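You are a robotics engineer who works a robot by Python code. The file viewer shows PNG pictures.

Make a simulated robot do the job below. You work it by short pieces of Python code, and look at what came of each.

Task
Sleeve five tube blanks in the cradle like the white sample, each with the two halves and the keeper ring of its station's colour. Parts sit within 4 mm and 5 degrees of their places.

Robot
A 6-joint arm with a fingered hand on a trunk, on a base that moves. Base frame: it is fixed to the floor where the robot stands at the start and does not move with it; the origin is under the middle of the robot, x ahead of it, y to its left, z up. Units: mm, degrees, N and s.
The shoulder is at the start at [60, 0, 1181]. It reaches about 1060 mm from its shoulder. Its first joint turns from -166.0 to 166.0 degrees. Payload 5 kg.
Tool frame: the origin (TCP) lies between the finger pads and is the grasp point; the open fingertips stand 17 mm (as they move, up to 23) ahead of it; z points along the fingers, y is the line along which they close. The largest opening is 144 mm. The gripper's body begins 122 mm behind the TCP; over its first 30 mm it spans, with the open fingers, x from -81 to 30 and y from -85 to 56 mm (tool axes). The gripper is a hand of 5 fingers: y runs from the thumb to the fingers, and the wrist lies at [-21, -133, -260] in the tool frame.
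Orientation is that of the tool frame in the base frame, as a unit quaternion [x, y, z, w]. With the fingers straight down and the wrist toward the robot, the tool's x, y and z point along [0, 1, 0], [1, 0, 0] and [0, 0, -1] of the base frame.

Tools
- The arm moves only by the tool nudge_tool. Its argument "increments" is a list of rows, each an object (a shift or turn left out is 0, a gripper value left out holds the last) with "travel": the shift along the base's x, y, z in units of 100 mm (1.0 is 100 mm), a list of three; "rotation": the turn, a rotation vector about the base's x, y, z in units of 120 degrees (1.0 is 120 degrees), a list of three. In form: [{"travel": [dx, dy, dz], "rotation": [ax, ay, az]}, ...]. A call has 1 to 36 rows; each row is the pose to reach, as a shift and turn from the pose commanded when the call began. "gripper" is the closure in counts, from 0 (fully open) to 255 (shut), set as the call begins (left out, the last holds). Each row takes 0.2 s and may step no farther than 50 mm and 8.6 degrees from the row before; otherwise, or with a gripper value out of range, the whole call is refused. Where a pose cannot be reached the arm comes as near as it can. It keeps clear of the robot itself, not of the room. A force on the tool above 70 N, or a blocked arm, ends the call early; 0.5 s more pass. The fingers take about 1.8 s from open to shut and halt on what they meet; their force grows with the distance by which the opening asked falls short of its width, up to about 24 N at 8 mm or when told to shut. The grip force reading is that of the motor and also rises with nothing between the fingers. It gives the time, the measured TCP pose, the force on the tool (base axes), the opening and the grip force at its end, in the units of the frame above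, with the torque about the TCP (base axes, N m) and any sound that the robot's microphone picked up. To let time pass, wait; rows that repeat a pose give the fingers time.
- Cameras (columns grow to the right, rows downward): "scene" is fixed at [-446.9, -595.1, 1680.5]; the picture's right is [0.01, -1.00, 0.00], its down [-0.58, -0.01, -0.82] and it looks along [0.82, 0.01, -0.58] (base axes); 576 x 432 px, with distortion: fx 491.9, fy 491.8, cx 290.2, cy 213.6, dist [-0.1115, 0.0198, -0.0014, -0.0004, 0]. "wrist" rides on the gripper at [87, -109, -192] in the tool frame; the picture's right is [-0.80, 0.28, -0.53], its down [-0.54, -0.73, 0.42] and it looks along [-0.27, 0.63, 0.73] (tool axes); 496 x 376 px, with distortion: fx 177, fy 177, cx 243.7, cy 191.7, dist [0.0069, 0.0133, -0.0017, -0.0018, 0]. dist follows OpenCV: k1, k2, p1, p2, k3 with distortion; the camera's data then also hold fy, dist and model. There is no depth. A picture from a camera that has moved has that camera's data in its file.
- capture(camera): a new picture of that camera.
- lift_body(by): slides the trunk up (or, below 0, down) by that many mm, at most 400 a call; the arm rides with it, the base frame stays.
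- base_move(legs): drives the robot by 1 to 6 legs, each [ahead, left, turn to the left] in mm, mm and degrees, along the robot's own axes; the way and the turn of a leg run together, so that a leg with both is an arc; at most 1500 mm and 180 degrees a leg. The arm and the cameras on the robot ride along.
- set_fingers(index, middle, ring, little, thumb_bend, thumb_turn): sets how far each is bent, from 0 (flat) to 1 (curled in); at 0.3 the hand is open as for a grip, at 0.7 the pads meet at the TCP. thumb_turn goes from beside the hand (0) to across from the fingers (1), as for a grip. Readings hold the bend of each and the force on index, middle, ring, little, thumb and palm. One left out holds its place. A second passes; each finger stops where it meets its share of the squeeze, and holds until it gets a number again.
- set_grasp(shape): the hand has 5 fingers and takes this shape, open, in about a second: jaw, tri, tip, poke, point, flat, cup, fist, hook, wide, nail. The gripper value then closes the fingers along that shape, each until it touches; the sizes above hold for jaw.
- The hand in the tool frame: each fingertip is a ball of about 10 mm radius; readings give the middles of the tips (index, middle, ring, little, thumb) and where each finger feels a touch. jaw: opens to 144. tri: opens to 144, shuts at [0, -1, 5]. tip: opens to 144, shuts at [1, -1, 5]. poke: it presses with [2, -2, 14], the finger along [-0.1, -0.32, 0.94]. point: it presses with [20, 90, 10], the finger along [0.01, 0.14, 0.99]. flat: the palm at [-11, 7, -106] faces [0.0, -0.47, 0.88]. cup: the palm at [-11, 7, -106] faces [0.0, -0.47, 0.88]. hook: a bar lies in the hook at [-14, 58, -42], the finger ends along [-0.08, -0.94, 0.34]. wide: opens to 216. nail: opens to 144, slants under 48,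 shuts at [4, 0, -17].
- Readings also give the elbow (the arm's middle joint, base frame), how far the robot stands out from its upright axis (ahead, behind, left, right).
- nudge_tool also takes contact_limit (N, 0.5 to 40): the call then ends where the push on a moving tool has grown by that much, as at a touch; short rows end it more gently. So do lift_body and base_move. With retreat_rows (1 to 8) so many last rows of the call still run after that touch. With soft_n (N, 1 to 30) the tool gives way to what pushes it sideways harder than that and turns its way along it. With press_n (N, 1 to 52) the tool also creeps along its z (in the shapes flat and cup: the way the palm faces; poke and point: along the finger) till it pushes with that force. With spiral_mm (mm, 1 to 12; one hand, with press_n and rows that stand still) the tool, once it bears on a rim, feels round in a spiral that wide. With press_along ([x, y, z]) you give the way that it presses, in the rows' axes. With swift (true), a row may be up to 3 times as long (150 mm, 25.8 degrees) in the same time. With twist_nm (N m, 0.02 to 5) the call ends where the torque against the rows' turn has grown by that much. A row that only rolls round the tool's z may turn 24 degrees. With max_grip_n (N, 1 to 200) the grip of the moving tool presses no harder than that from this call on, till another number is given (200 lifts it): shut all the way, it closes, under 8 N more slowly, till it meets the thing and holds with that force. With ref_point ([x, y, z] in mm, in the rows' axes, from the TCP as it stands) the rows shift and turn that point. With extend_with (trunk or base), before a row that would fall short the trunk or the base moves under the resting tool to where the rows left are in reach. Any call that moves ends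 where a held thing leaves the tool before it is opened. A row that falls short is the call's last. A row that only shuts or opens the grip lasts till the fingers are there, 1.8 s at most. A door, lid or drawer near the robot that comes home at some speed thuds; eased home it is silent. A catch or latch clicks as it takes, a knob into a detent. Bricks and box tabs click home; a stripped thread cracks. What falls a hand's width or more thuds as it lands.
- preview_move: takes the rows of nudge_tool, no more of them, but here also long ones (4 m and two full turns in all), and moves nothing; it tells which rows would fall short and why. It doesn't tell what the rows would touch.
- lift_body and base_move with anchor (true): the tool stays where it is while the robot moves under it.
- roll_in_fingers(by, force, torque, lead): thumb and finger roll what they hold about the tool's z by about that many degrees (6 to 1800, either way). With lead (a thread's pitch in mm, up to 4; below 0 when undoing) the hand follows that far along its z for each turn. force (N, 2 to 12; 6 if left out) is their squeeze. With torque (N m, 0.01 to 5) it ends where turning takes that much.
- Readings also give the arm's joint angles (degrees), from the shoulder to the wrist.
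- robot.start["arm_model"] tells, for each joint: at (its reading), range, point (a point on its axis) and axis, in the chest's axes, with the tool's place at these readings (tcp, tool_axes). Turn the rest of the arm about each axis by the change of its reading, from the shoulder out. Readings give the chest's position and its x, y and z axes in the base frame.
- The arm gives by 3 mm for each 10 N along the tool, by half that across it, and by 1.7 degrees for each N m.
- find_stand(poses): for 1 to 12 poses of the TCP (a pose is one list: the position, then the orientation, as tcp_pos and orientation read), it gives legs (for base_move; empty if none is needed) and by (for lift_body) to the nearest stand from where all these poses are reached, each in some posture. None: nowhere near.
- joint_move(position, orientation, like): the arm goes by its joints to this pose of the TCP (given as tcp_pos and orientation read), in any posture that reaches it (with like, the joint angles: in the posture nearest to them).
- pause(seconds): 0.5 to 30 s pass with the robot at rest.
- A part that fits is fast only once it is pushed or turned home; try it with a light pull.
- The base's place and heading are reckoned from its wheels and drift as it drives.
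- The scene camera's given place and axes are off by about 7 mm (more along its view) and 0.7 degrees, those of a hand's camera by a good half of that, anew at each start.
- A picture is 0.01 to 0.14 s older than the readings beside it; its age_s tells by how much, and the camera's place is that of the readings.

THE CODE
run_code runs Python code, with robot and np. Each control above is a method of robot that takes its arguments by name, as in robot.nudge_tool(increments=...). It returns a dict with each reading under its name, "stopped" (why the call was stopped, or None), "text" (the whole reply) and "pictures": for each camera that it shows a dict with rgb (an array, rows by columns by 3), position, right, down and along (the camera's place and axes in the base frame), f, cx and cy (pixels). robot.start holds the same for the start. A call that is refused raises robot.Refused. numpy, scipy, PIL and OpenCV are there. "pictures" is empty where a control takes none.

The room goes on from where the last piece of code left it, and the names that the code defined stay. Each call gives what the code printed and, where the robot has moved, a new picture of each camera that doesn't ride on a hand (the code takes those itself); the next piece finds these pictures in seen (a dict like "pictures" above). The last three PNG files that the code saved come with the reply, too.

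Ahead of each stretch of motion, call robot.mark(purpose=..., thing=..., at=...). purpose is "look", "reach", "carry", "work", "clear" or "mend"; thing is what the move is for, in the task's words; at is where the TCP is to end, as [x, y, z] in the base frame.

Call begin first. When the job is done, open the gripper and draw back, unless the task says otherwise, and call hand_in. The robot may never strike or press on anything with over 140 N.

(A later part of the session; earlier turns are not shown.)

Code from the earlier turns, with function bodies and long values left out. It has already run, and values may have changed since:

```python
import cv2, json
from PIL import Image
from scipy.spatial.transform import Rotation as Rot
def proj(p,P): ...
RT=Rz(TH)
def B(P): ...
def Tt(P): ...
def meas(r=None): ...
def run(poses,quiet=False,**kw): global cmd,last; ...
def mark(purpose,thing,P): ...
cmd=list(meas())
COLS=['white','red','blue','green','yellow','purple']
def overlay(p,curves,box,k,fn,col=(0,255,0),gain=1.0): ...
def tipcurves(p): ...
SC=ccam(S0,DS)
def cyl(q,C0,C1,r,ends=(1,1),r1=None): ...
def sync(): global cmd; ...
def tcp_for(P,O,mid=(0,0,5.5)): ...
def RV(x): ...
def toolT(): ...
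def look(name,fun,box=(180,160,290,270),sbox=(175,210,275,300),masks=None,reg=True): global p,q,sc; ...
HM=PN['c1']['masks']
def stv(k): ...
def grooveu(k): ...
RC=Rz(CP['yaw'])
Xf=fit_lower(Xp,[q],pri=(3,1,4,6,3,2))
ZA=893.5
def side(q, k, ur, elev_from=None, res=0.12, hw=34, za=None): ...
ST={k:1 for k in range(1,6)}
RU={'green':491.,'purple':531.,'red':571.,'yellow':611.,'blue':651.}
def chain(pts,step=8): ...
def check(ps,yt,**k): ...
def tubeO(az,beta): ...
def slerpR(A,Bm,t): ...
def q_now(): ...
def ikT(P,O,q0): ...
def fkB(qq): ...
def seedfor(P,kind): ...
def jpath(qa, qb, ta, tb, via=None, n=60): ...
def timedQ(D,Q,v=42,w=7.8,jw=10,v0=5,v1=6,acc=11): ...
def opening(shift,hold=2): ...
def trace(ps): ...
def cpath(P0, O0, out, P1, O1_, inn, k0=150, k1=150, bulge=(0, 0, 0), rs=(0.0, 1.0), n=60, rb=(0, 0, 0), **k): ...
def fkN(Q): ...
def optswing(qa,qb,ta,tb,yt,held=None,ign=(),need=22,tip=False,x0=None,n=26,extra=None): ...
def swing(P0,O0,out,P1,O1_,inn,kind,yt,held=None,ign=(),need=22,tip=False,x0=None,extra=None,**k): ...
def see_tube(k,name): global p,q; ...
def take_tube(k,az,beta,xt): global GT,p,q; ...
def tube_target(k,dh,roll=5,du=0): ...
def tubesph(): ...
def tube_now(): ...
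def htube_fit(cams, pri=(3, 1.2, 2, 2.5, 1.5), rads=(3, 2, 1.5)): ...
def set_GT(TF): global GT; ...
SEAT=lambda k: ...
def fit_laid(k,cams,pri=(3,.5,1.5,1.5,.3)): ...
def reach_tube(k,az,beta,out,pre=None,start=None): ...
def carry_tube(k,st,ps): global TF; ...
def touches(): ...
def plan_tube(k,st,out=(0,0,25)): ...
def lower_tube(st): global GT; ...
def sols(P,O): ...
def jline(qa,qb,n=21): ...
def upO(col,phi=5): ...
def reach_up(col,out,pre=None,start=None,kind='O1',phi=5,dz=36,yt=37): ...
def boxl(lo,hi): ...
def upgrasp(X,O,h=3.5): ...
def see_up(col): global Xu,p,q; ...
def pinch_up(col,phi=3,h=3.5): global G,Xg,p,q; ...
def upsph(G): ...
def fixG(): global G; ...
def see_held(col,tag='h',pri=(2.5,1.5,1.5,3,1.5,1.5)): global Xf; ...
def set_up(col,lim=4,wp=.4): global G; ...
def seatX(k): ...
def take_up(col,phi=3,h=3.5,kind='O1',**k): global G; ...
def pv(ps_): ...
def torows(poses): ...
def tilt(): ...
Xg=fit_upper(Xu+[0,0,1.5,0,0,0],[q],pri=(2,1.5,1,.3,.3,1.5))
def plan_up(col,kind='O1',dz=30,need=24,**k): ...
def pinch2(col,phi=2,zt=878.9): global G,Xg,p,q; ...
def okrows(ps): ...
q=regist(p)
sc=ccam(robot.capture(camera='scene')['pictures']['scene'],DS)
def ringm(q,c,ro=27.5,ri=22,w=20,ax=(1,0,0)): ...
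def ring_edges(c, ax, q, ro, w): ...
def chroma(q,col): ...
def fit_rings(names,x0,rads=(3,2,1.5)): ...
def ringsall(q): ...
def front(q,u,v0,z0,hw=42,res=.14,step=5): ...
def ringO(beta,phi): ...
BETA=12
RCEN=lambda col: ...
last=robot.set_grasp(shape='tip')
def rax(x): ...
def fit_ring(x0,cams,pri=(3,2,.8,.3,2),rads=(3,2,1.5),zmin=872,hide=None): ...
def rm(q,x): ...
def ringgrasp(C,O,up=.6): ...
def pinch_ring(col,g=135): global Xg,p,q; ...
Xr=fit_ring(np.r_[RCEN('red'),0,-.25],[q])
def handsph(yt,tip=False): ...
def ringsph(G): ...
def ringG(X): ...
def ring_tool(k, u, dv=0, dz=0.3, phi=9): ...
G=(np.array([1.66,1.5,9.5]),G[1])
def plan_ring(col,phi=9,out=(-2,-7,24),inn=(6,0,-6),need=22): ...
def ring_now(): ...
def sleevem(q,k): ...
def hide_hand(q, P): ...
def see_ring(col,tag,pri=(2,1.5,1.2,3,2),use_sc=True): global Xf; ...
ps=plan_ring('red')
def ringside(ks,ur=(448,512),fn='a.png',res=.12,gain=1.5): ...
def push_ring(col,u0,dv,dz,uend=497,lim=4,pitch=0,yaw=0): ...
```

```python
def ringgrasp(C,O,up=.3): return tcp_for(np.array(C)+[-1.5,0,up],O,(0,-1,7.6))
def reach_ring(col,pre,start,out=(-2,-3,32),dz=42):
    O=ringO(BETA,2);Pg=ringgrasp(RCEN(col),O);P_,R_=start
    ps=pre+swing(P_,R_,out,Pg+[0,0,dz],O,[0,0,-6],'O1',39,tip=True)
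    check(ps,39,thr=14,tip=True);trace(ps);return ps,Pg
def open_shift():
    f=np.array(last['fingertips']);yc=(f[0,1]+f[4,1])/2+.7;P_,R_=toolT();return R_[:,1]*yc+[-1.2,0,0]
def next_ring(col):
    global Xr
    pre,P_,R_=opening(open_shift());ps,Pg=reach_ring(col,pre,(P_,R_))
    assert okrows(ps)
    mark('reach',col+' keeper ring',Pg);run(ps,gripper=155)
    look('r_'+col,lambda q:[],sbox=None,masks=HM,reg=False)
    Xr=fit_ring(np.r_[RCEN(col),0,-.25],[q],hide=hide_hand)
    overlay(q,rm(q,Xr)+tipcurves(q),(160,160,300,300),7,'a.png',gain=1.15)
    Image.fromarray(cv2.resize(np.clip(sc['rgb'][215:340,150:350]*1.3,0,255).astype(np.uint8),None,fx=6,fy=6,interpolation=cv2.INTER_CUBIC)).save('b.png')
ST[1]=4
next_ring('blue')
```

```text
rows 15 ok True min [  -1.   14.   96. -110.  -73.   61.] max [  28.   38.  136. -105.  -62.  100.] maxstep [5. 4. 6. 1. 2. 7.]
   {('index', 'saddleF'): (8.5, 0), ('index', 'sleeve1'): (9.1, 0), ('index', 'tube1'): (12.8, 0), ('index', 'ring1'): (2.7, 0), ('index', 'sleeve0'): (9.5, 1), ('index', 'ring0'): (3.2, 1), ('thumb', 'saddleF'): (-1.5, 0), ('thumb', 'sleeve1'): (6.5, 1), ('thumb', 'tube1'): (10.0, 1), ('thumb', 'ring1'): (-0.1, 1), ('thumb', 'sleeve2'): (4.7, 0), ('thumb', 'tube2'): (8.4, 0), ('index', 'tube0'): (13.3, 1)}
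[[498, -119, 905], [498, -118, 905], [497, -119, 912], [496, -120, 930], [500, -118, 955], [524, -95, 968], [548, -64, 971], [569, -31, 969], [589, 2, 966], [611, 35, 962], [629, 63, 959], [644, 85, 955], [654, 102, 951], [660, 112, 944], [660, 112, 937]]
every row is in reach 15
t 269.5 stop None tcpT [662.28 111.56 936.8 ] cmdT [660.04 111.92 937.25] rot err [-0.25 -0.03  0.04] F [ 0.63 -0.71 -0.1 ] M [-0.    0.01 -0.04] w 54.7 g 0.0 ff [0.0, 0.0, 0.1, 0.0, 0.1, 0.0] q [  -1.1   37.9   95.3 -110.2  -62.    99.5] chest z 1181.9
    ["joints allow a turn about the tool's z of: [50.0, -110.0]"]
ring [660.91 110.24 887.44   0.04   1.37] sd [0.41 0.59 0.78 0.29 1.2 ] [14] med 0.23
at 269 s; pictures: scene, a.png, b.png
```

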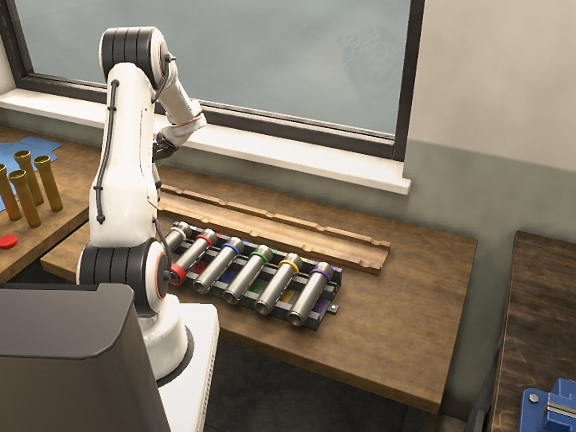

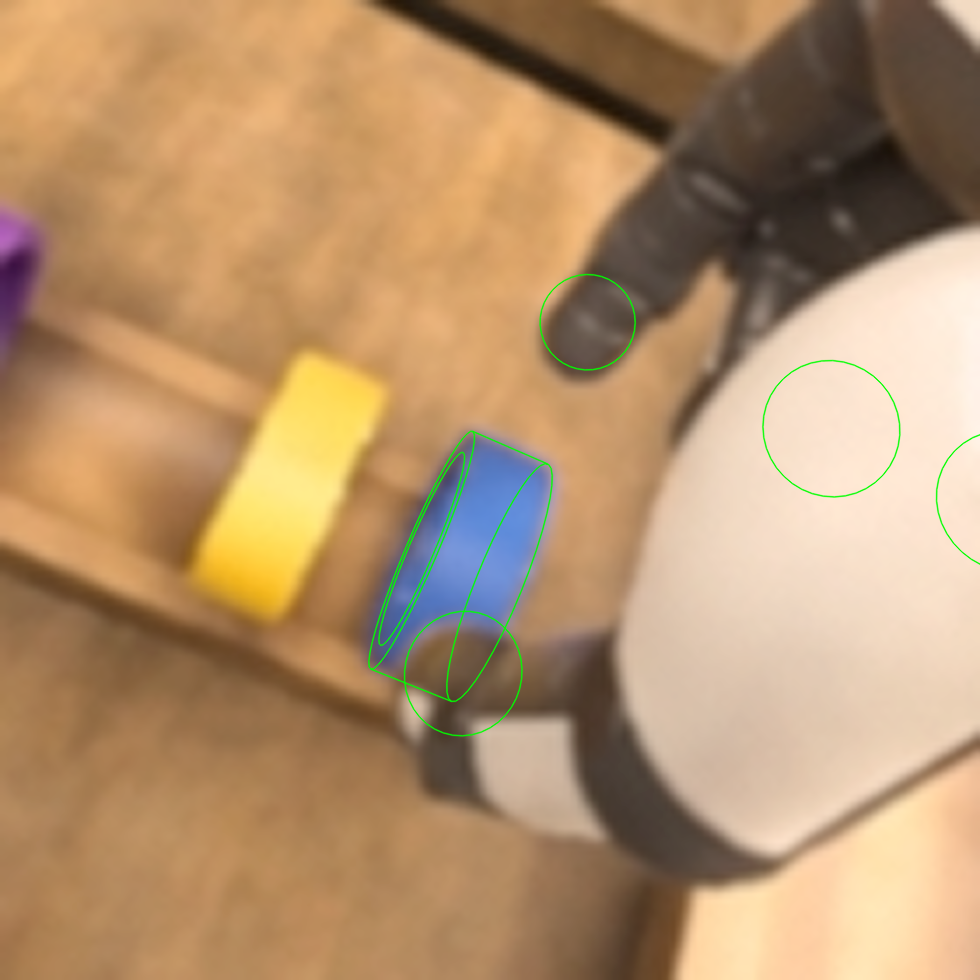

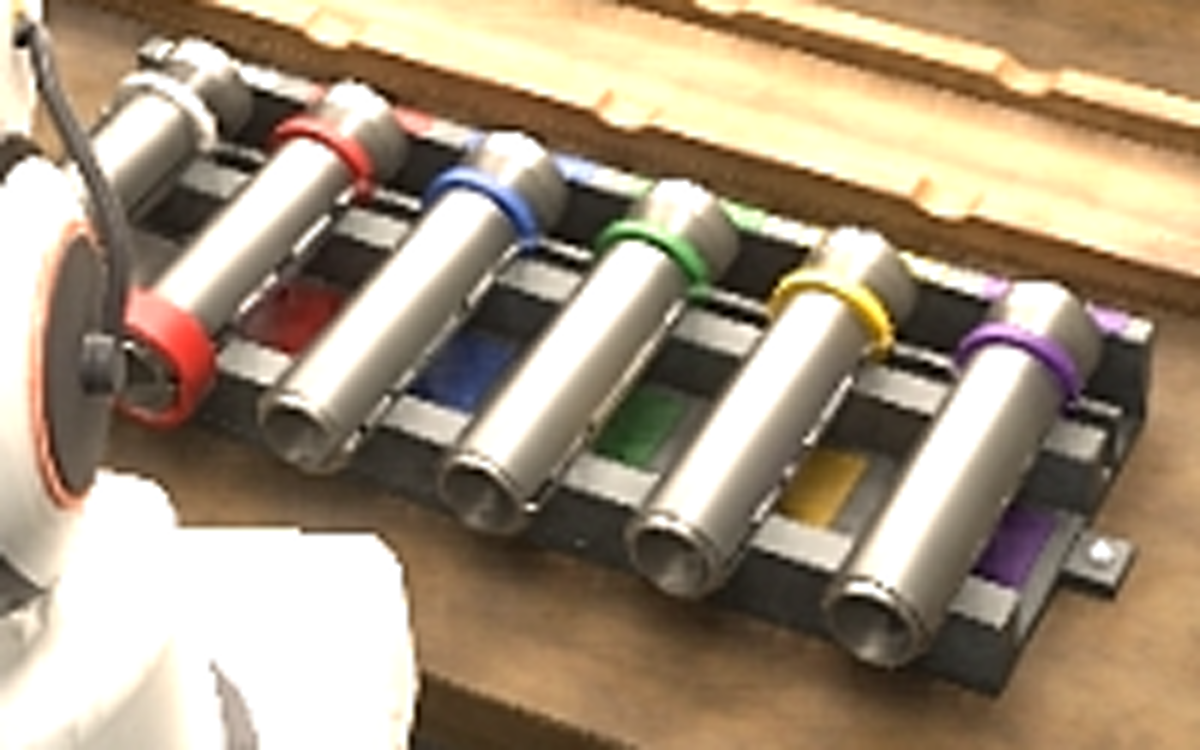

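```python
def take_ring(col):
    global G,Xr
    Xr[4]*=.5;Xr[1]=.6*Xr[1]+.4*RCEN(col)[1]+.5
    if not pinch_ring(col): return False
    t=touches();f=np.array(last['fingertips']);assert t[0] and t[4]
    G=ringG(np.r_[Xg[:3],0,.3]);yt=.5*((f[0,1]+f[4,1])/2+(t[0][1]+t[4][1])/2)
    G=(np.array([G[0][0],.65*(yt-.8)+.35*G[0][1],G[0][2]]),G[1]);print('G',G[0])
    ps=plan_ring(col);assert okrows(ps)
    mark('carry',col+' keeper ring',ring_tool(COLS.index(col),495)[0]);run(ps,max_grip_n=12)
    if last['stopped']: return False
    see_ring(col,'e');k=COLS.index(col);ringside((k,min(k+1,5)),fn='c.png');return True
def ring_tool(k,u,dv=.3,dz=1.,phi=9):
    ax=RC@np.array([1.,0,0]);O=ringO(BETA,phi);a=O@G[1][:,0];v=np.cross(a,ax)
    O=Rot.from_rotvec(v/max(np.linalg.norm(v),1e-9)*np.arcsin(np.linalg.norm(v))).as_matrix()@O
    Cc=np.array([u+grooveu(k)-619.8,stv(k)+.15+dv,ZA+dz]);return Cc-O@G[0],O
take_ring('blue')
```

```text
t 271.6 stop None tcpT [660.9  112.49 895.6 ] cmdT [660.99 111.86 894.97] rot err [-0.25 -0.03 -0.31] F [ 0.17  0.62 -0.4 ] M [ 0.02 -0.02  0.01] w 65.2 g 0.1 ff [0.0, 0.1, 0.0, 0.0, 0.0, 0.0] q [  -1.2   42.1   95.3 -108.4  -59.    94.3] chest z 1181.9
    ["joints allow a turn about the tool's z of: [50.0, -180.0]"]
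[[1.0, 44.5, 6.8], [-11.9, -4.3, -66.2], [-35.6, -10.0, -79.2], [-52.6, -11.8, -88.2], [0.0, -44.5, 4.9]]
t 273.1 stop None tcpT [660.67 112.28 895.3 ] cmdT [660.99 111.86 894.97] rot err [-0.25 -0.03 -0.31] F [ 0.61 -1.15 -0.4 ] M [ 0.01 -0.03 -0.02] w 51.1 g 5.5 ff [3.8, 0.1, 0.1, 0.0, 4.9, 0.1] q [  -1.2   42.1   95.4 -108.4  -58.9   94.2] chest z 1181.8
    ['mean force: [-0.08, -0.27, 0.02]', 'touch: [[0.4, 27.6, 5.5], -, -, -, [-0.5, -25.5, 5.3]]', "joints allow a turn about the tool's z of: [50.0, -180.0]"]
[[0.7, 34.6, 5.6], [-12.4, -5.3, -75.1], [-35.1, -9.7, -86.7], [-50.6, -10.2, -93.2], [0.3, -36.2, 3.7]]
touch-tip [array([-0.3, -7. , -0.1]), array([-0.8, 10.7,  1.6])]
ring [659.67 111.29 887.42   0.54   1.78] sd [1.22 1.99 1.   2.93 2.65] [1] med 0.2
in hand [-0.65 -1.23  7.89]
G [-0.65 -0.87  7.89]
rows 18 ok True min [  -1.   11.   96. -115.  -79.   56.] max [  42.   42.  142. -106.  -59.   96.] maxstep [5. 4. 5. 2. 3. 7.]
   {('index', 'ringrack'): (15.5, 0), ('thumb', 'ringrack'): (12.1, 0), ('held', 'table'): (14.2, 0), ('held', 'ringrack'): (-4.4, 0), ('index', 'sleeve2'): (10.8, 17), ('thumb', 'sleeve2'): (9.3, 17), ('thumb', 'tube2'): (11.4, 17), ('thumb', 'sleeve3'): (10.0, 17), ('held', 'sleeve2'): (4.0, 17), ('held', 'tube2'): (5.2, 17), ('index', 'sleeve1'): (14.2, 17), ('index', 'ring1'): (12.3, 17), ('index', 'tube2'): (13.2, 17), ('thumb', 'tube3'): (13.2, 17)}
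[[661, 112, 897], [660, 110, 905], [659, 105, 922], [669, 85, 936], [678, 52, 949], [674, 15, 961], [656, -19, 971], [629, -47, 977], [597, -71, 981], [564, -93, 982], [530, -113, 981], [497, -133, 977], [464, -154, 967], [444, -174, 950], [445, -187, 933], [454, -196, 917], [463, -198, 907], [468, -198, 902]]
every row is in reach 18
t 277.1 stop None tcpT [ 468.22 -198.81  902.2 ] cmdT [ 467.64 -198.37  902.39] rot err [0.5  0.07 0.36] F [ 0.38  0.38 -1.9 ] M [ 0.01  0.04 -0.03] w 48.7 g 12.2 ff [10.7, 0.0, 0.0, 0.0, 10.8, 0.0] q [  40.9   20.8  138.5 -113.   -70.7   56.3] chest z 1180.6
    ['touch: [[0.0, 27.6, 6.3], -, -, -, [0.9, -26.6, 5.1]]', "joints allow a turn about the tool's z of: [20.0, -140.0]"]
regist e_blue 55 [0.01 0.09 0.02 0.16 0.32 0.18] shiftT [ 0.3  -0.04 -0.26]
by hand [ 467.21 -198.37  894.32    0.07    0.24]
ring [ 467.94 -199.28  893.88    3.18   -2.25] sd [0.54 0.77 0.88 1.41 0.97] [8, 18] med 0.89
axis -198.29303366532707 893.5
at 277 s; pictures: scene, a.png, b.png, c.png
```

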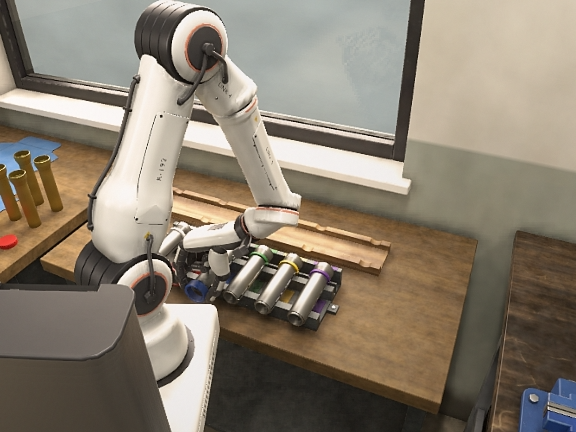

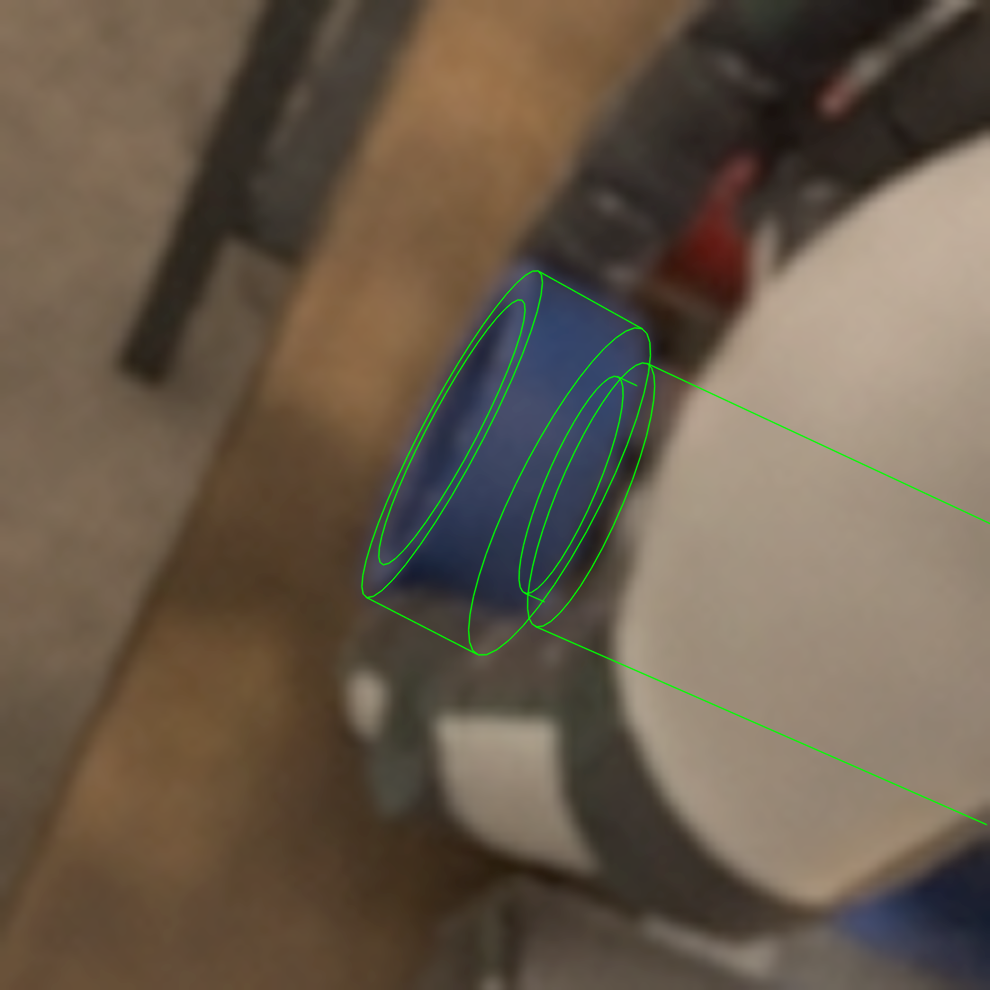

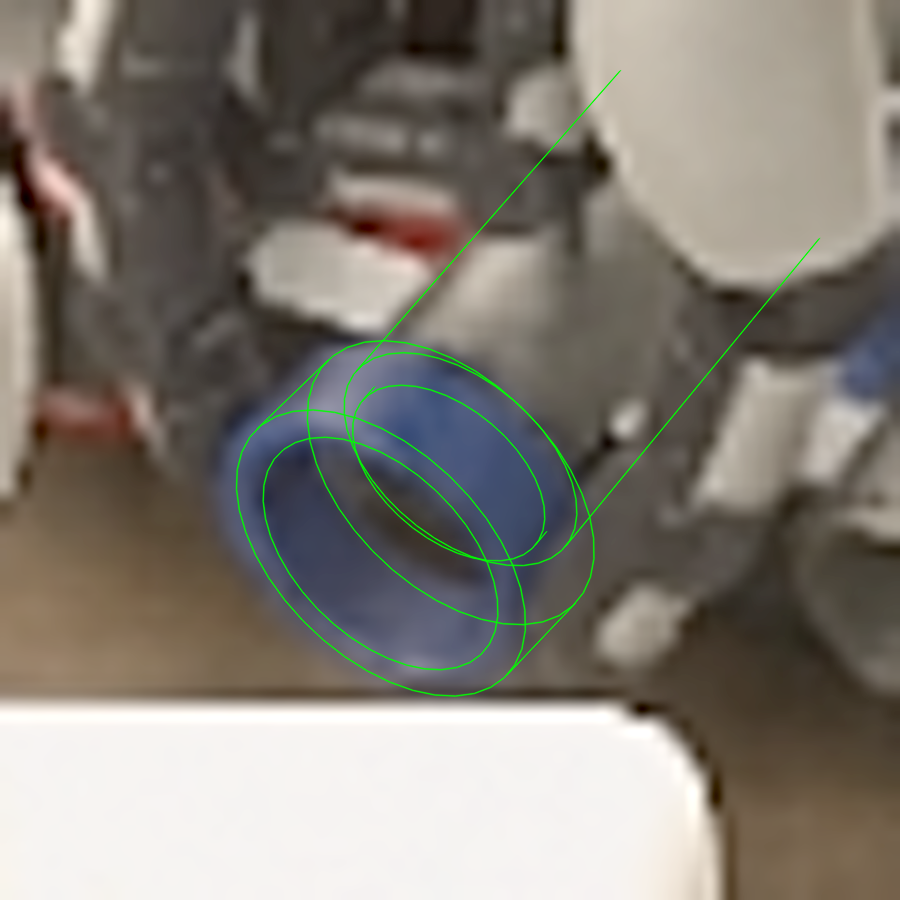

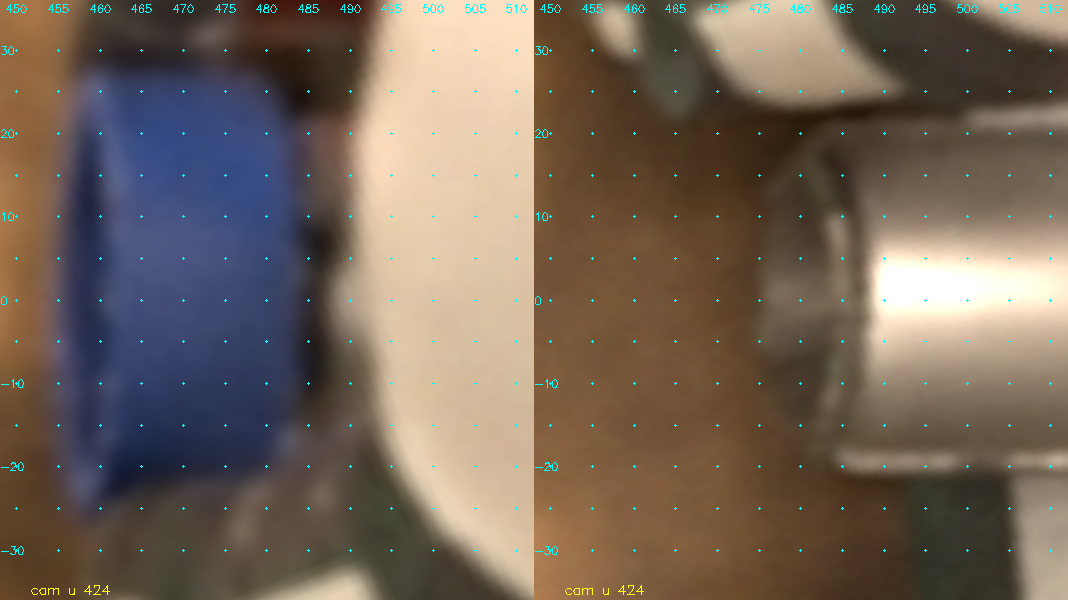

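```python
def home_ring(col,u0,dv,dz,**k):
    k_=COLS.index(col);push_ring(col,u0,dv,dz,**k)
    see_ring(col,'p');ringside((k_,k_-1),(465,529),'c.png',gain=1.5)
home_ring('blue',467.6,.2,.7,pitch=-2.3,uend=497.5)
```

```text
t 279.6 stop None tcpT [ 494.91 -199.08  903.  ] cmdT [ 497.44 -198.68  902.93] rot err [-0.14  0.15 -0.12] F [-2.55  0.1  -1.1 ] M [ 0.01 -0.01 -0.01] w 48.7 g 12.0 ff [10.7, 0.0, 0.1, 0.1, 11.6, 0.1] q [  40.    21.8  135.5 -111.7  -70.8   56. ] chest z 1180.5
    ['touch: [[-0.3, 28.8, 6.3], -, -, -, [-1.7, -27.1, 5.9]]', "joints allow a turn about the tool's z of: [30.0, -130.0]"]
went [26.68 -0.27  0.8 ] F_T [-2.55  0.1  -1.1 ]
regist p_blue 56 [0.   0.05 0.02 0.26 0.2  0.6 ] shiftT [ 0.41  0.37 -0.4 ]
by hand [ 494.19 -198.65  895.08   -2.08    0.12]
ring [ 494.13 -199.35  896.22    1.36    0.04] sd [0.58 0.62 0.78 1.32 1.11] [7, 23] med 0.47
axis -198.29303366532707 893.5
at 280 s; pictures: scene, a.png, b.png, c.png
```

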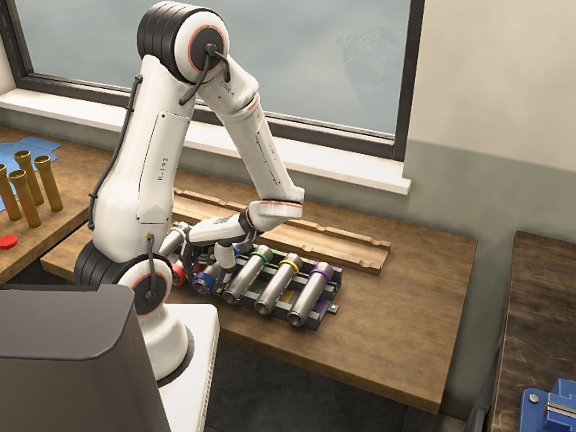

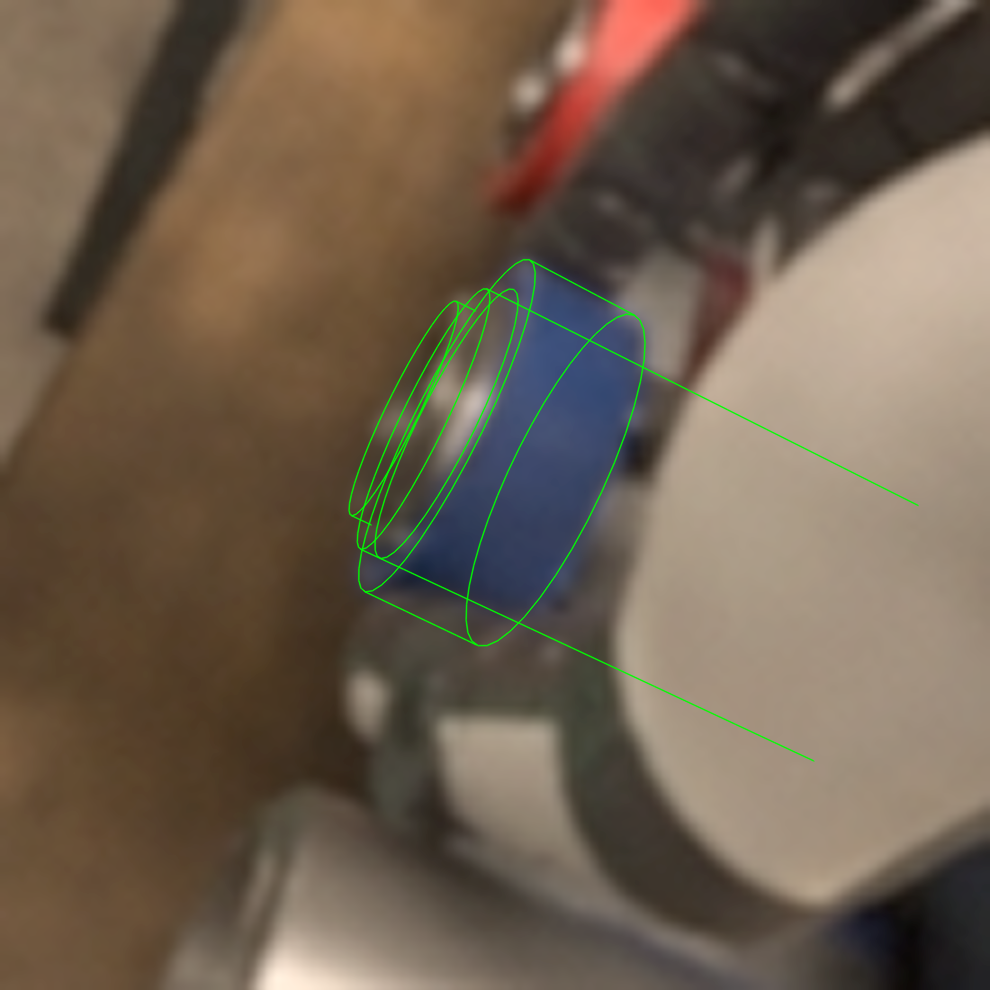

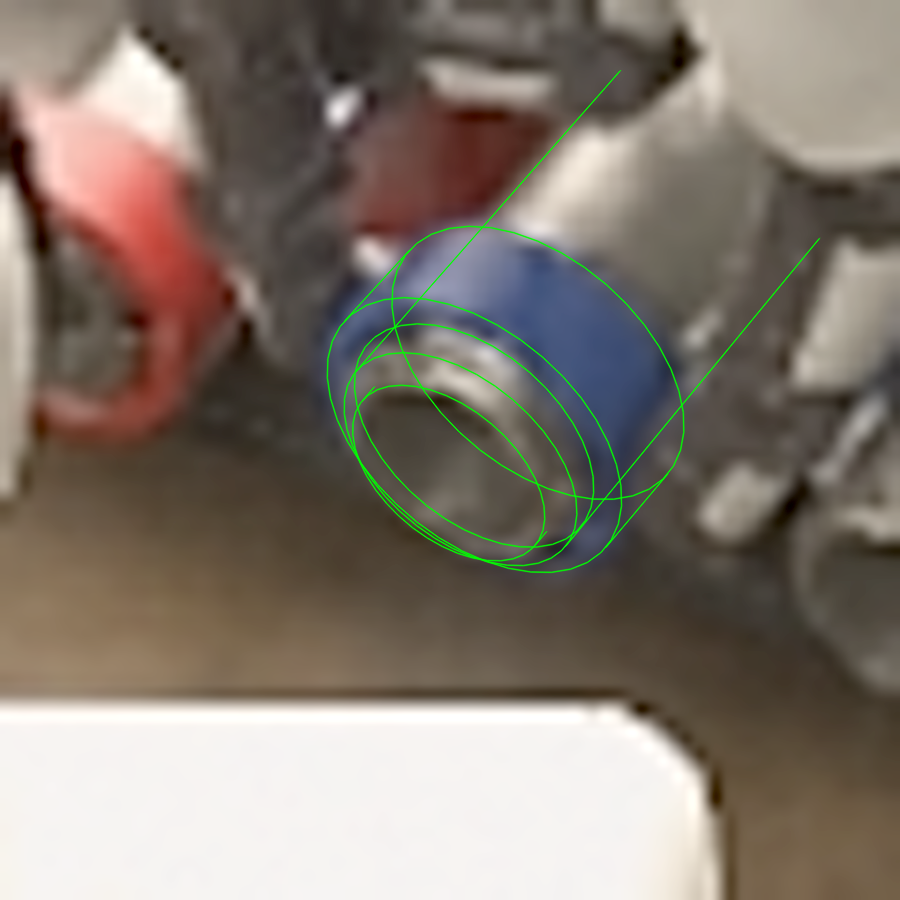

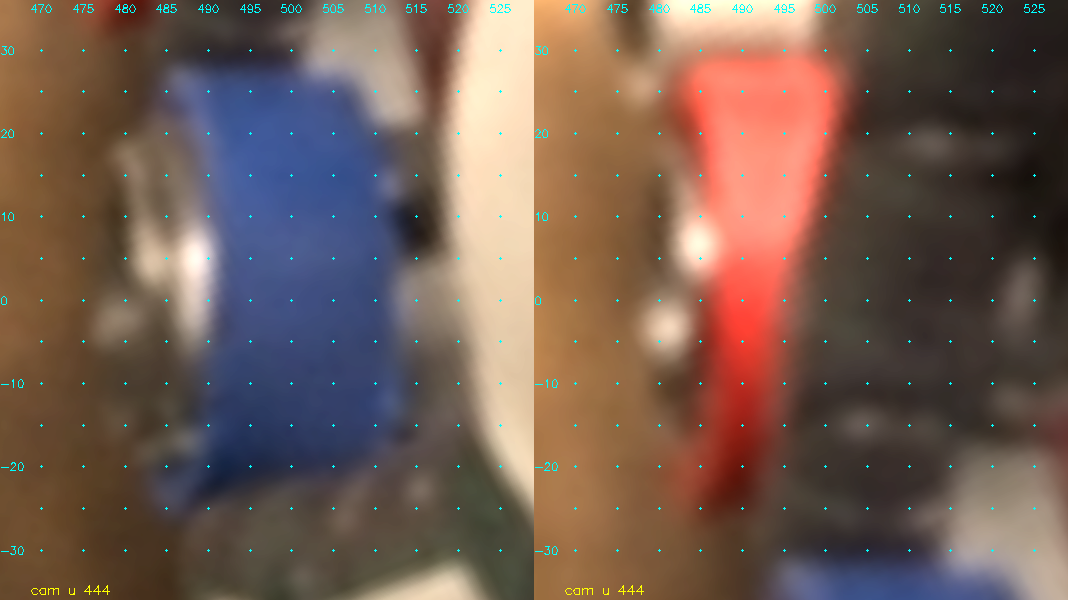

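```python
ST[2]=4
next_ring('green')
```

```text
rows 15 ok True min [ -10.    8.  124. -113.  -77.   56.] max [  41.   22.  137. -100.  -49.   87.] maxstep [8. 5. 3. 3. 4. 6.]
   {('index', 'saddleF'): (9.4, 0), ('index', 'sleeve1'): (9.1, 1), ('index', 'tube1'): (12.8, 1), ('index', 'ring1'): (2.7, 1), ('index', 'sleeve2'): (9.1, 0), ('index', 'tube2'): (12.7, 0), ('index', 'ring2'): (2.6, 0), ('thumb', 'saddleF'): (1.5, 0), ('thumb', 'sleeve2'): (7.2, 1), ('thumb', 'tube2'): (10.7, 1), ('thumb', 'ring2'): (0.6, 1), ('thumb', 'sleeve3'): (4.2, 0), ('thumb', 'tube3'): (8.0, 0)}
[[494, -199, 903], [494, -199, 903], [493, -199, 912], [492, -201, 931], [492, -194, 959], [495, -157, 972], [497, -115, 974], [497, -73, 972], [498, -32, 968], [499, 9, 964], [500, 47, 959], [500, 77, 956], [500, 99, 952], [499, 112, 945], [499, 113, 937]]
every row is in reach 15
t 285.6 stop None tcpT [500.27 113.32 937.2 ] cmdT [499.41 112.62 937.25] rot err [ 0.04 -0.32 -0.  ] F [ 0.28 -0.64  0.9 ] M [ 0.03 -0.03 -0.01] w 55.7 g 0.0 ff [0.1, 0.1, 0.0, 0.1, 0.0, 0.1] q [  -9.9   21.1  123.8 -100.3  -48.8   85.3] chest z 1180.2
    ["joints allow a turn about the tool's z of: [40.0, -190.0]"]
ring [501.57 110.71 887.44   0.04   1.42] sd [0.44 0.59 0.78 0.29 1.25] [14] med 0.21
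at 286 s; pictures: scene, a.png, b.png
```

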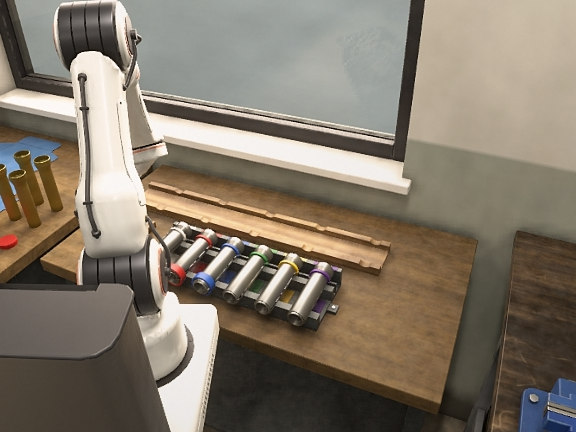

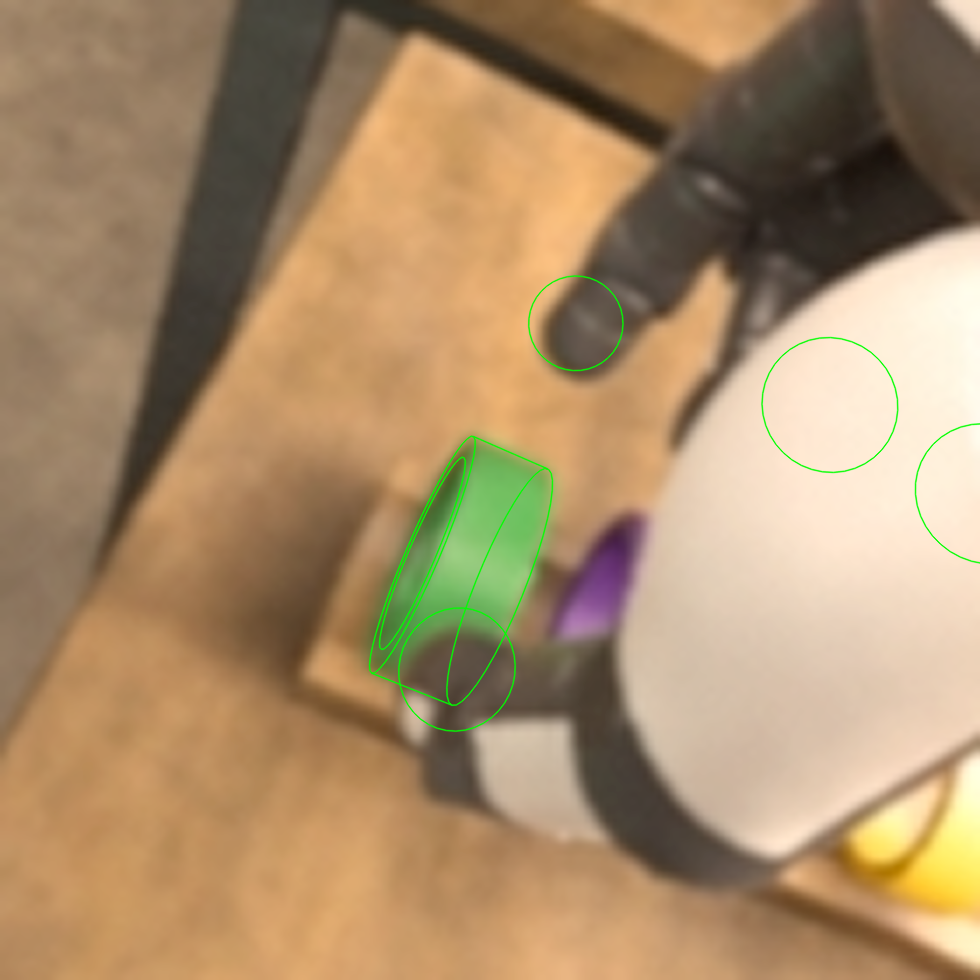

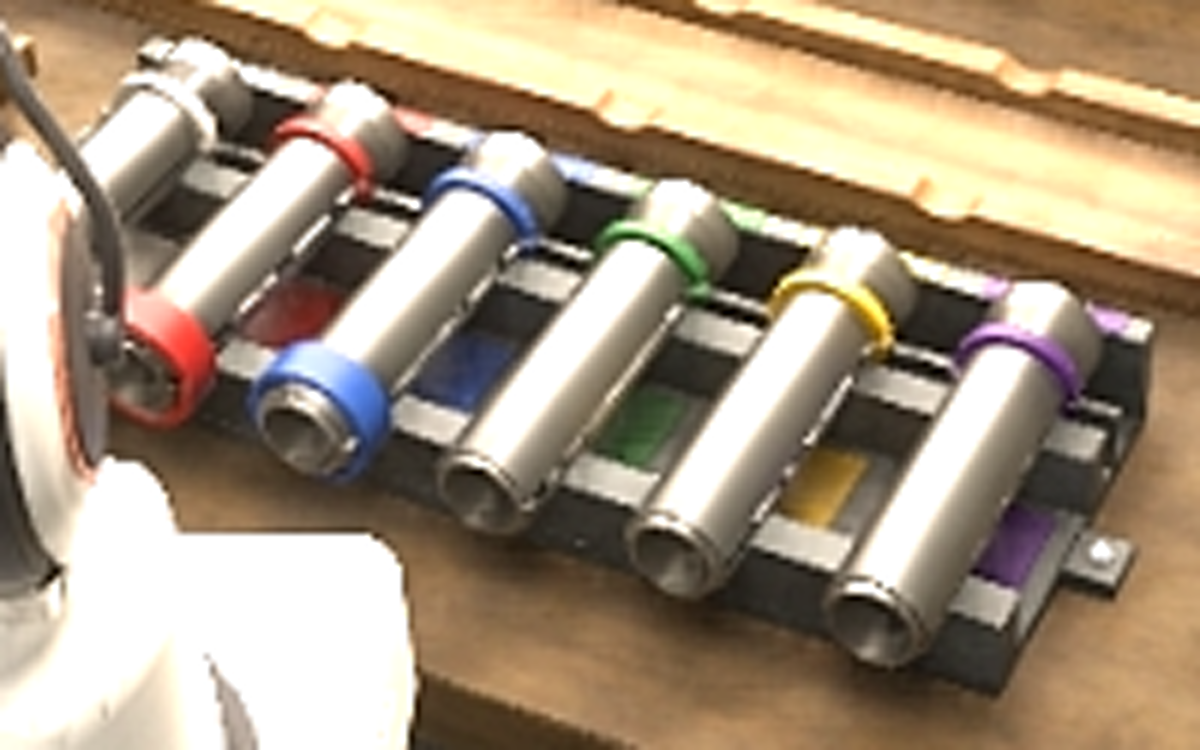

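```python
def ringgrasp(C,O,up=.3): return tcp_for(np.array(C)+[-1.1,0,up],O,(0,-1,7.6))
take_ring('green')
```

```text
t 287.8 stop None tcpT [503.48 111.44 895.  ] cmdT [502.05 112.42 895.17] rot err [-0.2  -0.04  0.15] F [-0.73 -0.32 -0.8 ] M [ 0.03 -0.03  0.01] w 66.2 g 0.0 ff [0.0, 0.0, 0.0, 0.1, 0.0, 0.0] q [ -9.7  27.3 122.7 -96.2 -47.2  77.8] chest z 1180.2
    ["joints allow a turn about the tool's z of: [270.0, -180.0]"]
[[0.5, 44.7, 5.5], [-12.1, -5.2, -67.0], [-34.9, -10.4, -78.5], [-51.9, -12.1, -88.2], [0.2, -45.9, 5.5]]
t 289.3 stop None tcpT [503.43 111.31 895.  ] cmdT [502.05 112.42 895.17] rot err [-0.2  -0.04  0.15] F [ 0.33 -0.51 -0.4 ] M [-0.01 -0.   -0.01] w 48.4 g 4.8 ff [5.2, 0.0, 0.1, 0.1, 5.0, 0.1] q [ -9.7  27.3 122.8 -96.2 -47.2  77.8] chest z 1180.2
    ['mean force: [0.14, -0.05, 0.05]', 'touch: [[0.6, 28.5, 5.9], -, -, -, [0.9, -25.7, 4.4]]', "joints allow a turn about the tool's z of: [270.0, -180.0]"]
[[-0.4, 36.4, 6.2], [-12.3, -4.9, -76.1], [-34.9, -9.3, -86.3], [-51.1, -10.0, -93.6], [-0.2, -34.7, 4.0]]
touch-tip [array([ 1. , -7.9, -0.3]), array([1.1, 9. , 0.4])]
ring [501.32 112.18 887.49   1.03   0.1 ] sd [0.5  0.76 0.98 2.26 1.7 ] [5] med 0.21
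in hand [0.5  0.66 7.81]
G [0.5  0.44 7.81]
rows 16 ok True min [ -10.   12.  123. -122.  -78.   56.] max [ 54.  27. 143. -96. -47.  83.] maxstep [8. 3. 4. 4. 5. 4.]
   {('index', 'ringrack'): (15.2, 0), ('middle', 'Rpurple'): (12.8, 0), ('curled', 'Rpurple'): (12.9, 0), ('thumb', 'ringrack'): (12.2, 0), ('held', 'table'): (14.3, 0), ('held', 'ringrack'): (-4.3, 0), ('index', 'sleeve3'): (9.4, 15), ('thumb', 'sleeve3'): (9.4, 15), ('thumb', 'tube3'): (11.8, 15), ('thumb', 'sleeve4'): (8.2, 15), ('thumb', 'tube4'): (11.5, 15), ('held', 'sleeve3'): (4.2, 15), ('held', 'tube3'): (5.3, 15), ('index', 'sleeve2'): (14.4, 15), ('index', 'ring2'): (12.3, 15), ('index', 'tube3'): (11.8, 15)}
[[503, 111, 897], [503, 109, 905], [501, 103, 923], [489, 82, 937], [472, 47, 944], [458, 8, 946], [447, -31, 946], [440, -72, 945], [436, -112, 942], [434, -153, 939], [434, -194, 936], [437, -231, 931], [443, -259, 926], [453, -276, 917], [463, -280, 907], [469, -280, 902]]
every row is in reach 16
t 293.6 stop None tcpT [ 466.72 -278.5   900.9 ] cmdT [ 468.56 -279.62  901.88] rot err [ 0.1   0.4  -0.04] F [-0.28  0.64 -1.6 ] M [-0.03 -0.03  0.03] w 45.4 g 12.2 ff [11.3, 0.0, 0.1, 0.0, 11.4, 0.1] q [  52.3   23.7  133.  -121.3  -76.5   57.1] chest z 1180.3
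    ['touch: [[0.2, 27.7, 6.4], -, -, -, [-0.4, -26.1, 6.3]]', "joints allow a turn about the tool's z of: [30.0, -120.0]"]
regist e_green 59 [-0.03  0.   -0.03 -0.35  0.86  0.19] shiftT [ 0.09 -0.48 -0.81]
by hand [ 464.57 -276.87  893.54    0.4    -0.16]
ring [ 464.84 -276.14  892.58    0.73   -0.35] sd [0.6  0.67 0.82 1.31 1.21] [7, 15] med 0.3
axis -278.30576825405666 893.5
at 294 s; pictures: scene, a.png, b.png, c.png
```

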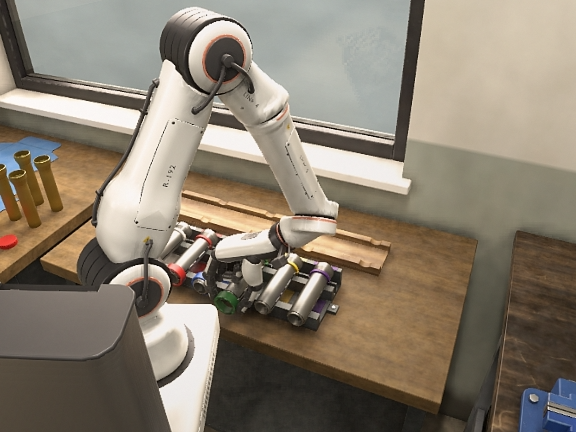

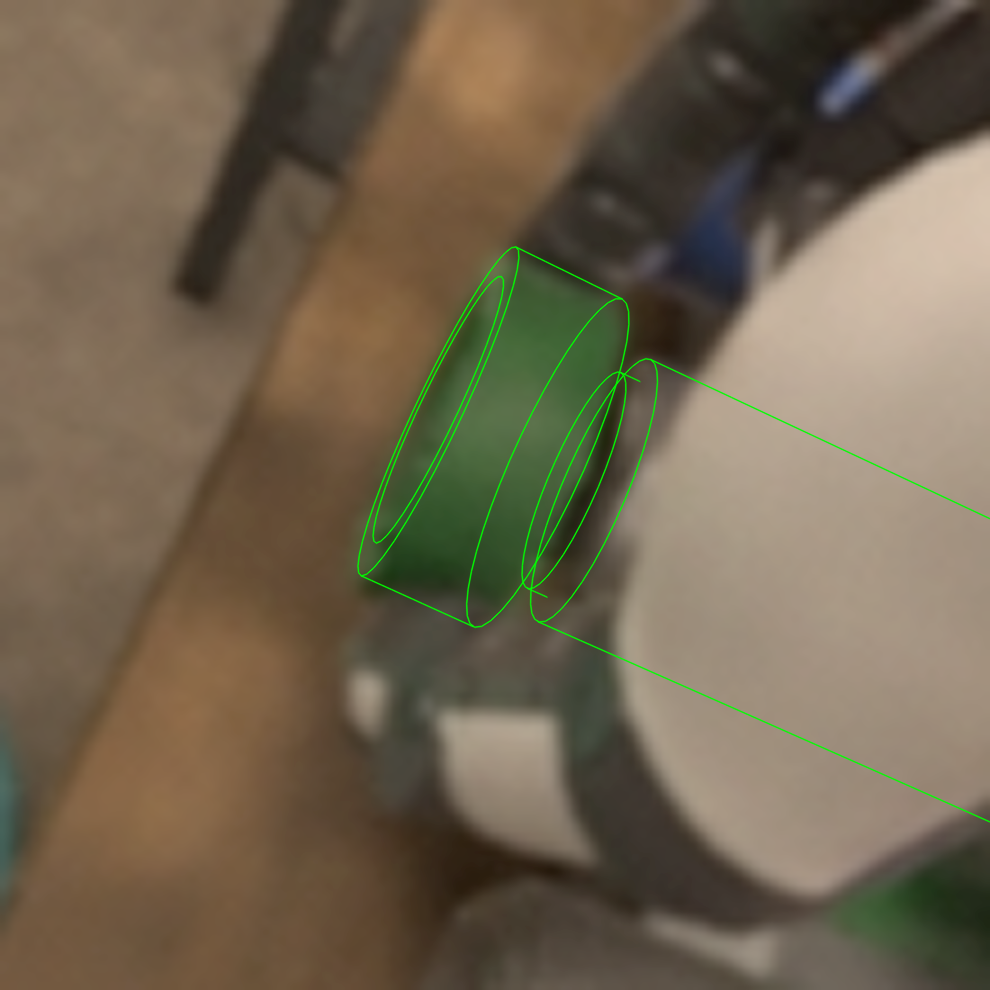

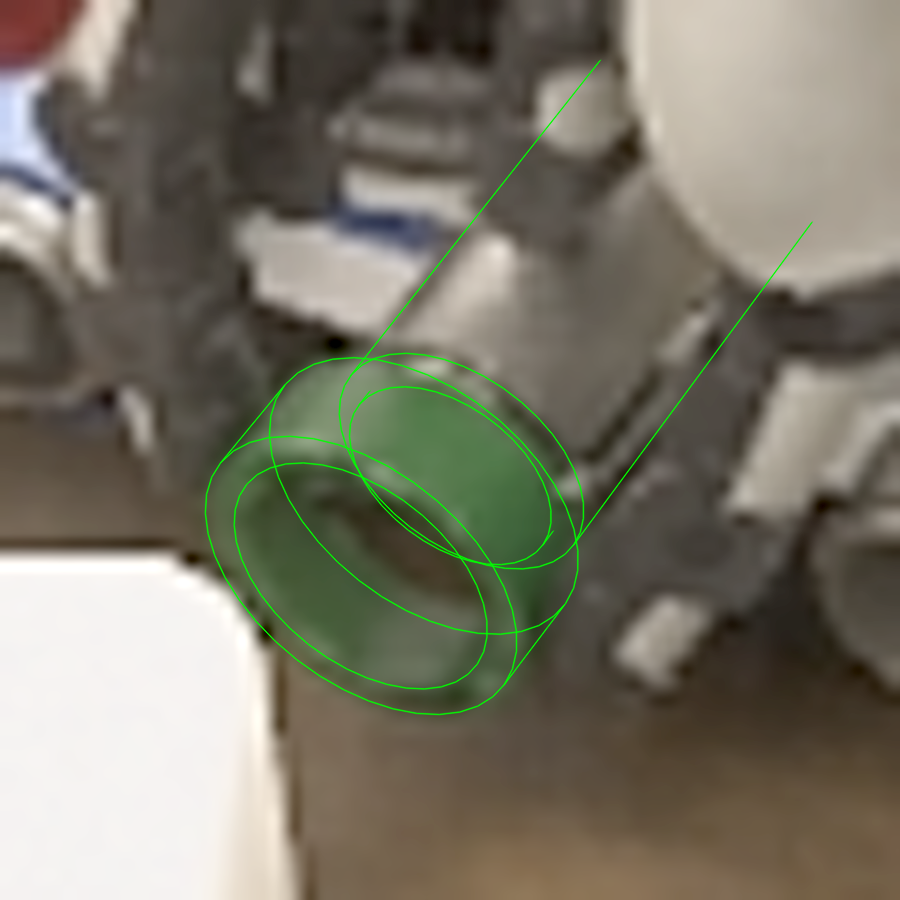

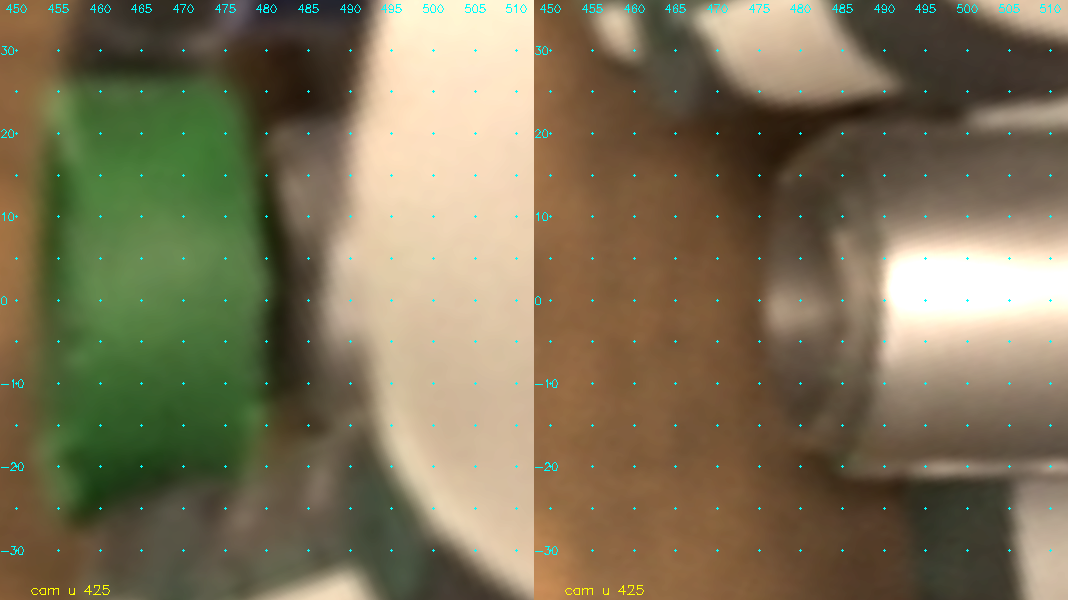

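```python
home_ring('green',464.8,-1.0,1.9,pitch=-.4,uend=498)
```

```text
t 296.1 stop None tcpT [ 499.05 -279.5   905.1 ] cmdT [ 499.33 -279.58  902.81] rot err [0.28 0.22 0.07] F [-3.95 -0.18 -0.3 ] M [-0.    0.09 -0.06] w 45.4 g 11.9 ff [11.5, 0.0, 0.0, 0.0, 13.4, 0.0] q [  50.4   26.   128.2 -119.6  -78.5   59.8] chest z 1180.4
    ['touch: [[1.1, 28.2, 6.6], -, -, -, [1.5, -26.4, 6.1]]', "joints allow a turn about the tool's z of: [50.0, -120.0]"]
went [32.33 -0.99  4.2 ] F_T [-3.95 -0.18 -0.3 ]
regist p_green 57 [-0.04  0.01 -0.06  0.17  0.08 -0.35] shiftT [ 0.14 -0.27  0.25]
by hand [ 496.92 -277.83  897.74    0.22   -0.09]
ring [ 495.91 -276.48  897.74   -2.39    1.25] sd [0.42 0.69 0.81 1.04 1.12] [6, 18] med 0.74
axis -278.30576825405666 893.5
at 296 s; pictures: scene, a.png, b.png, c.png
```

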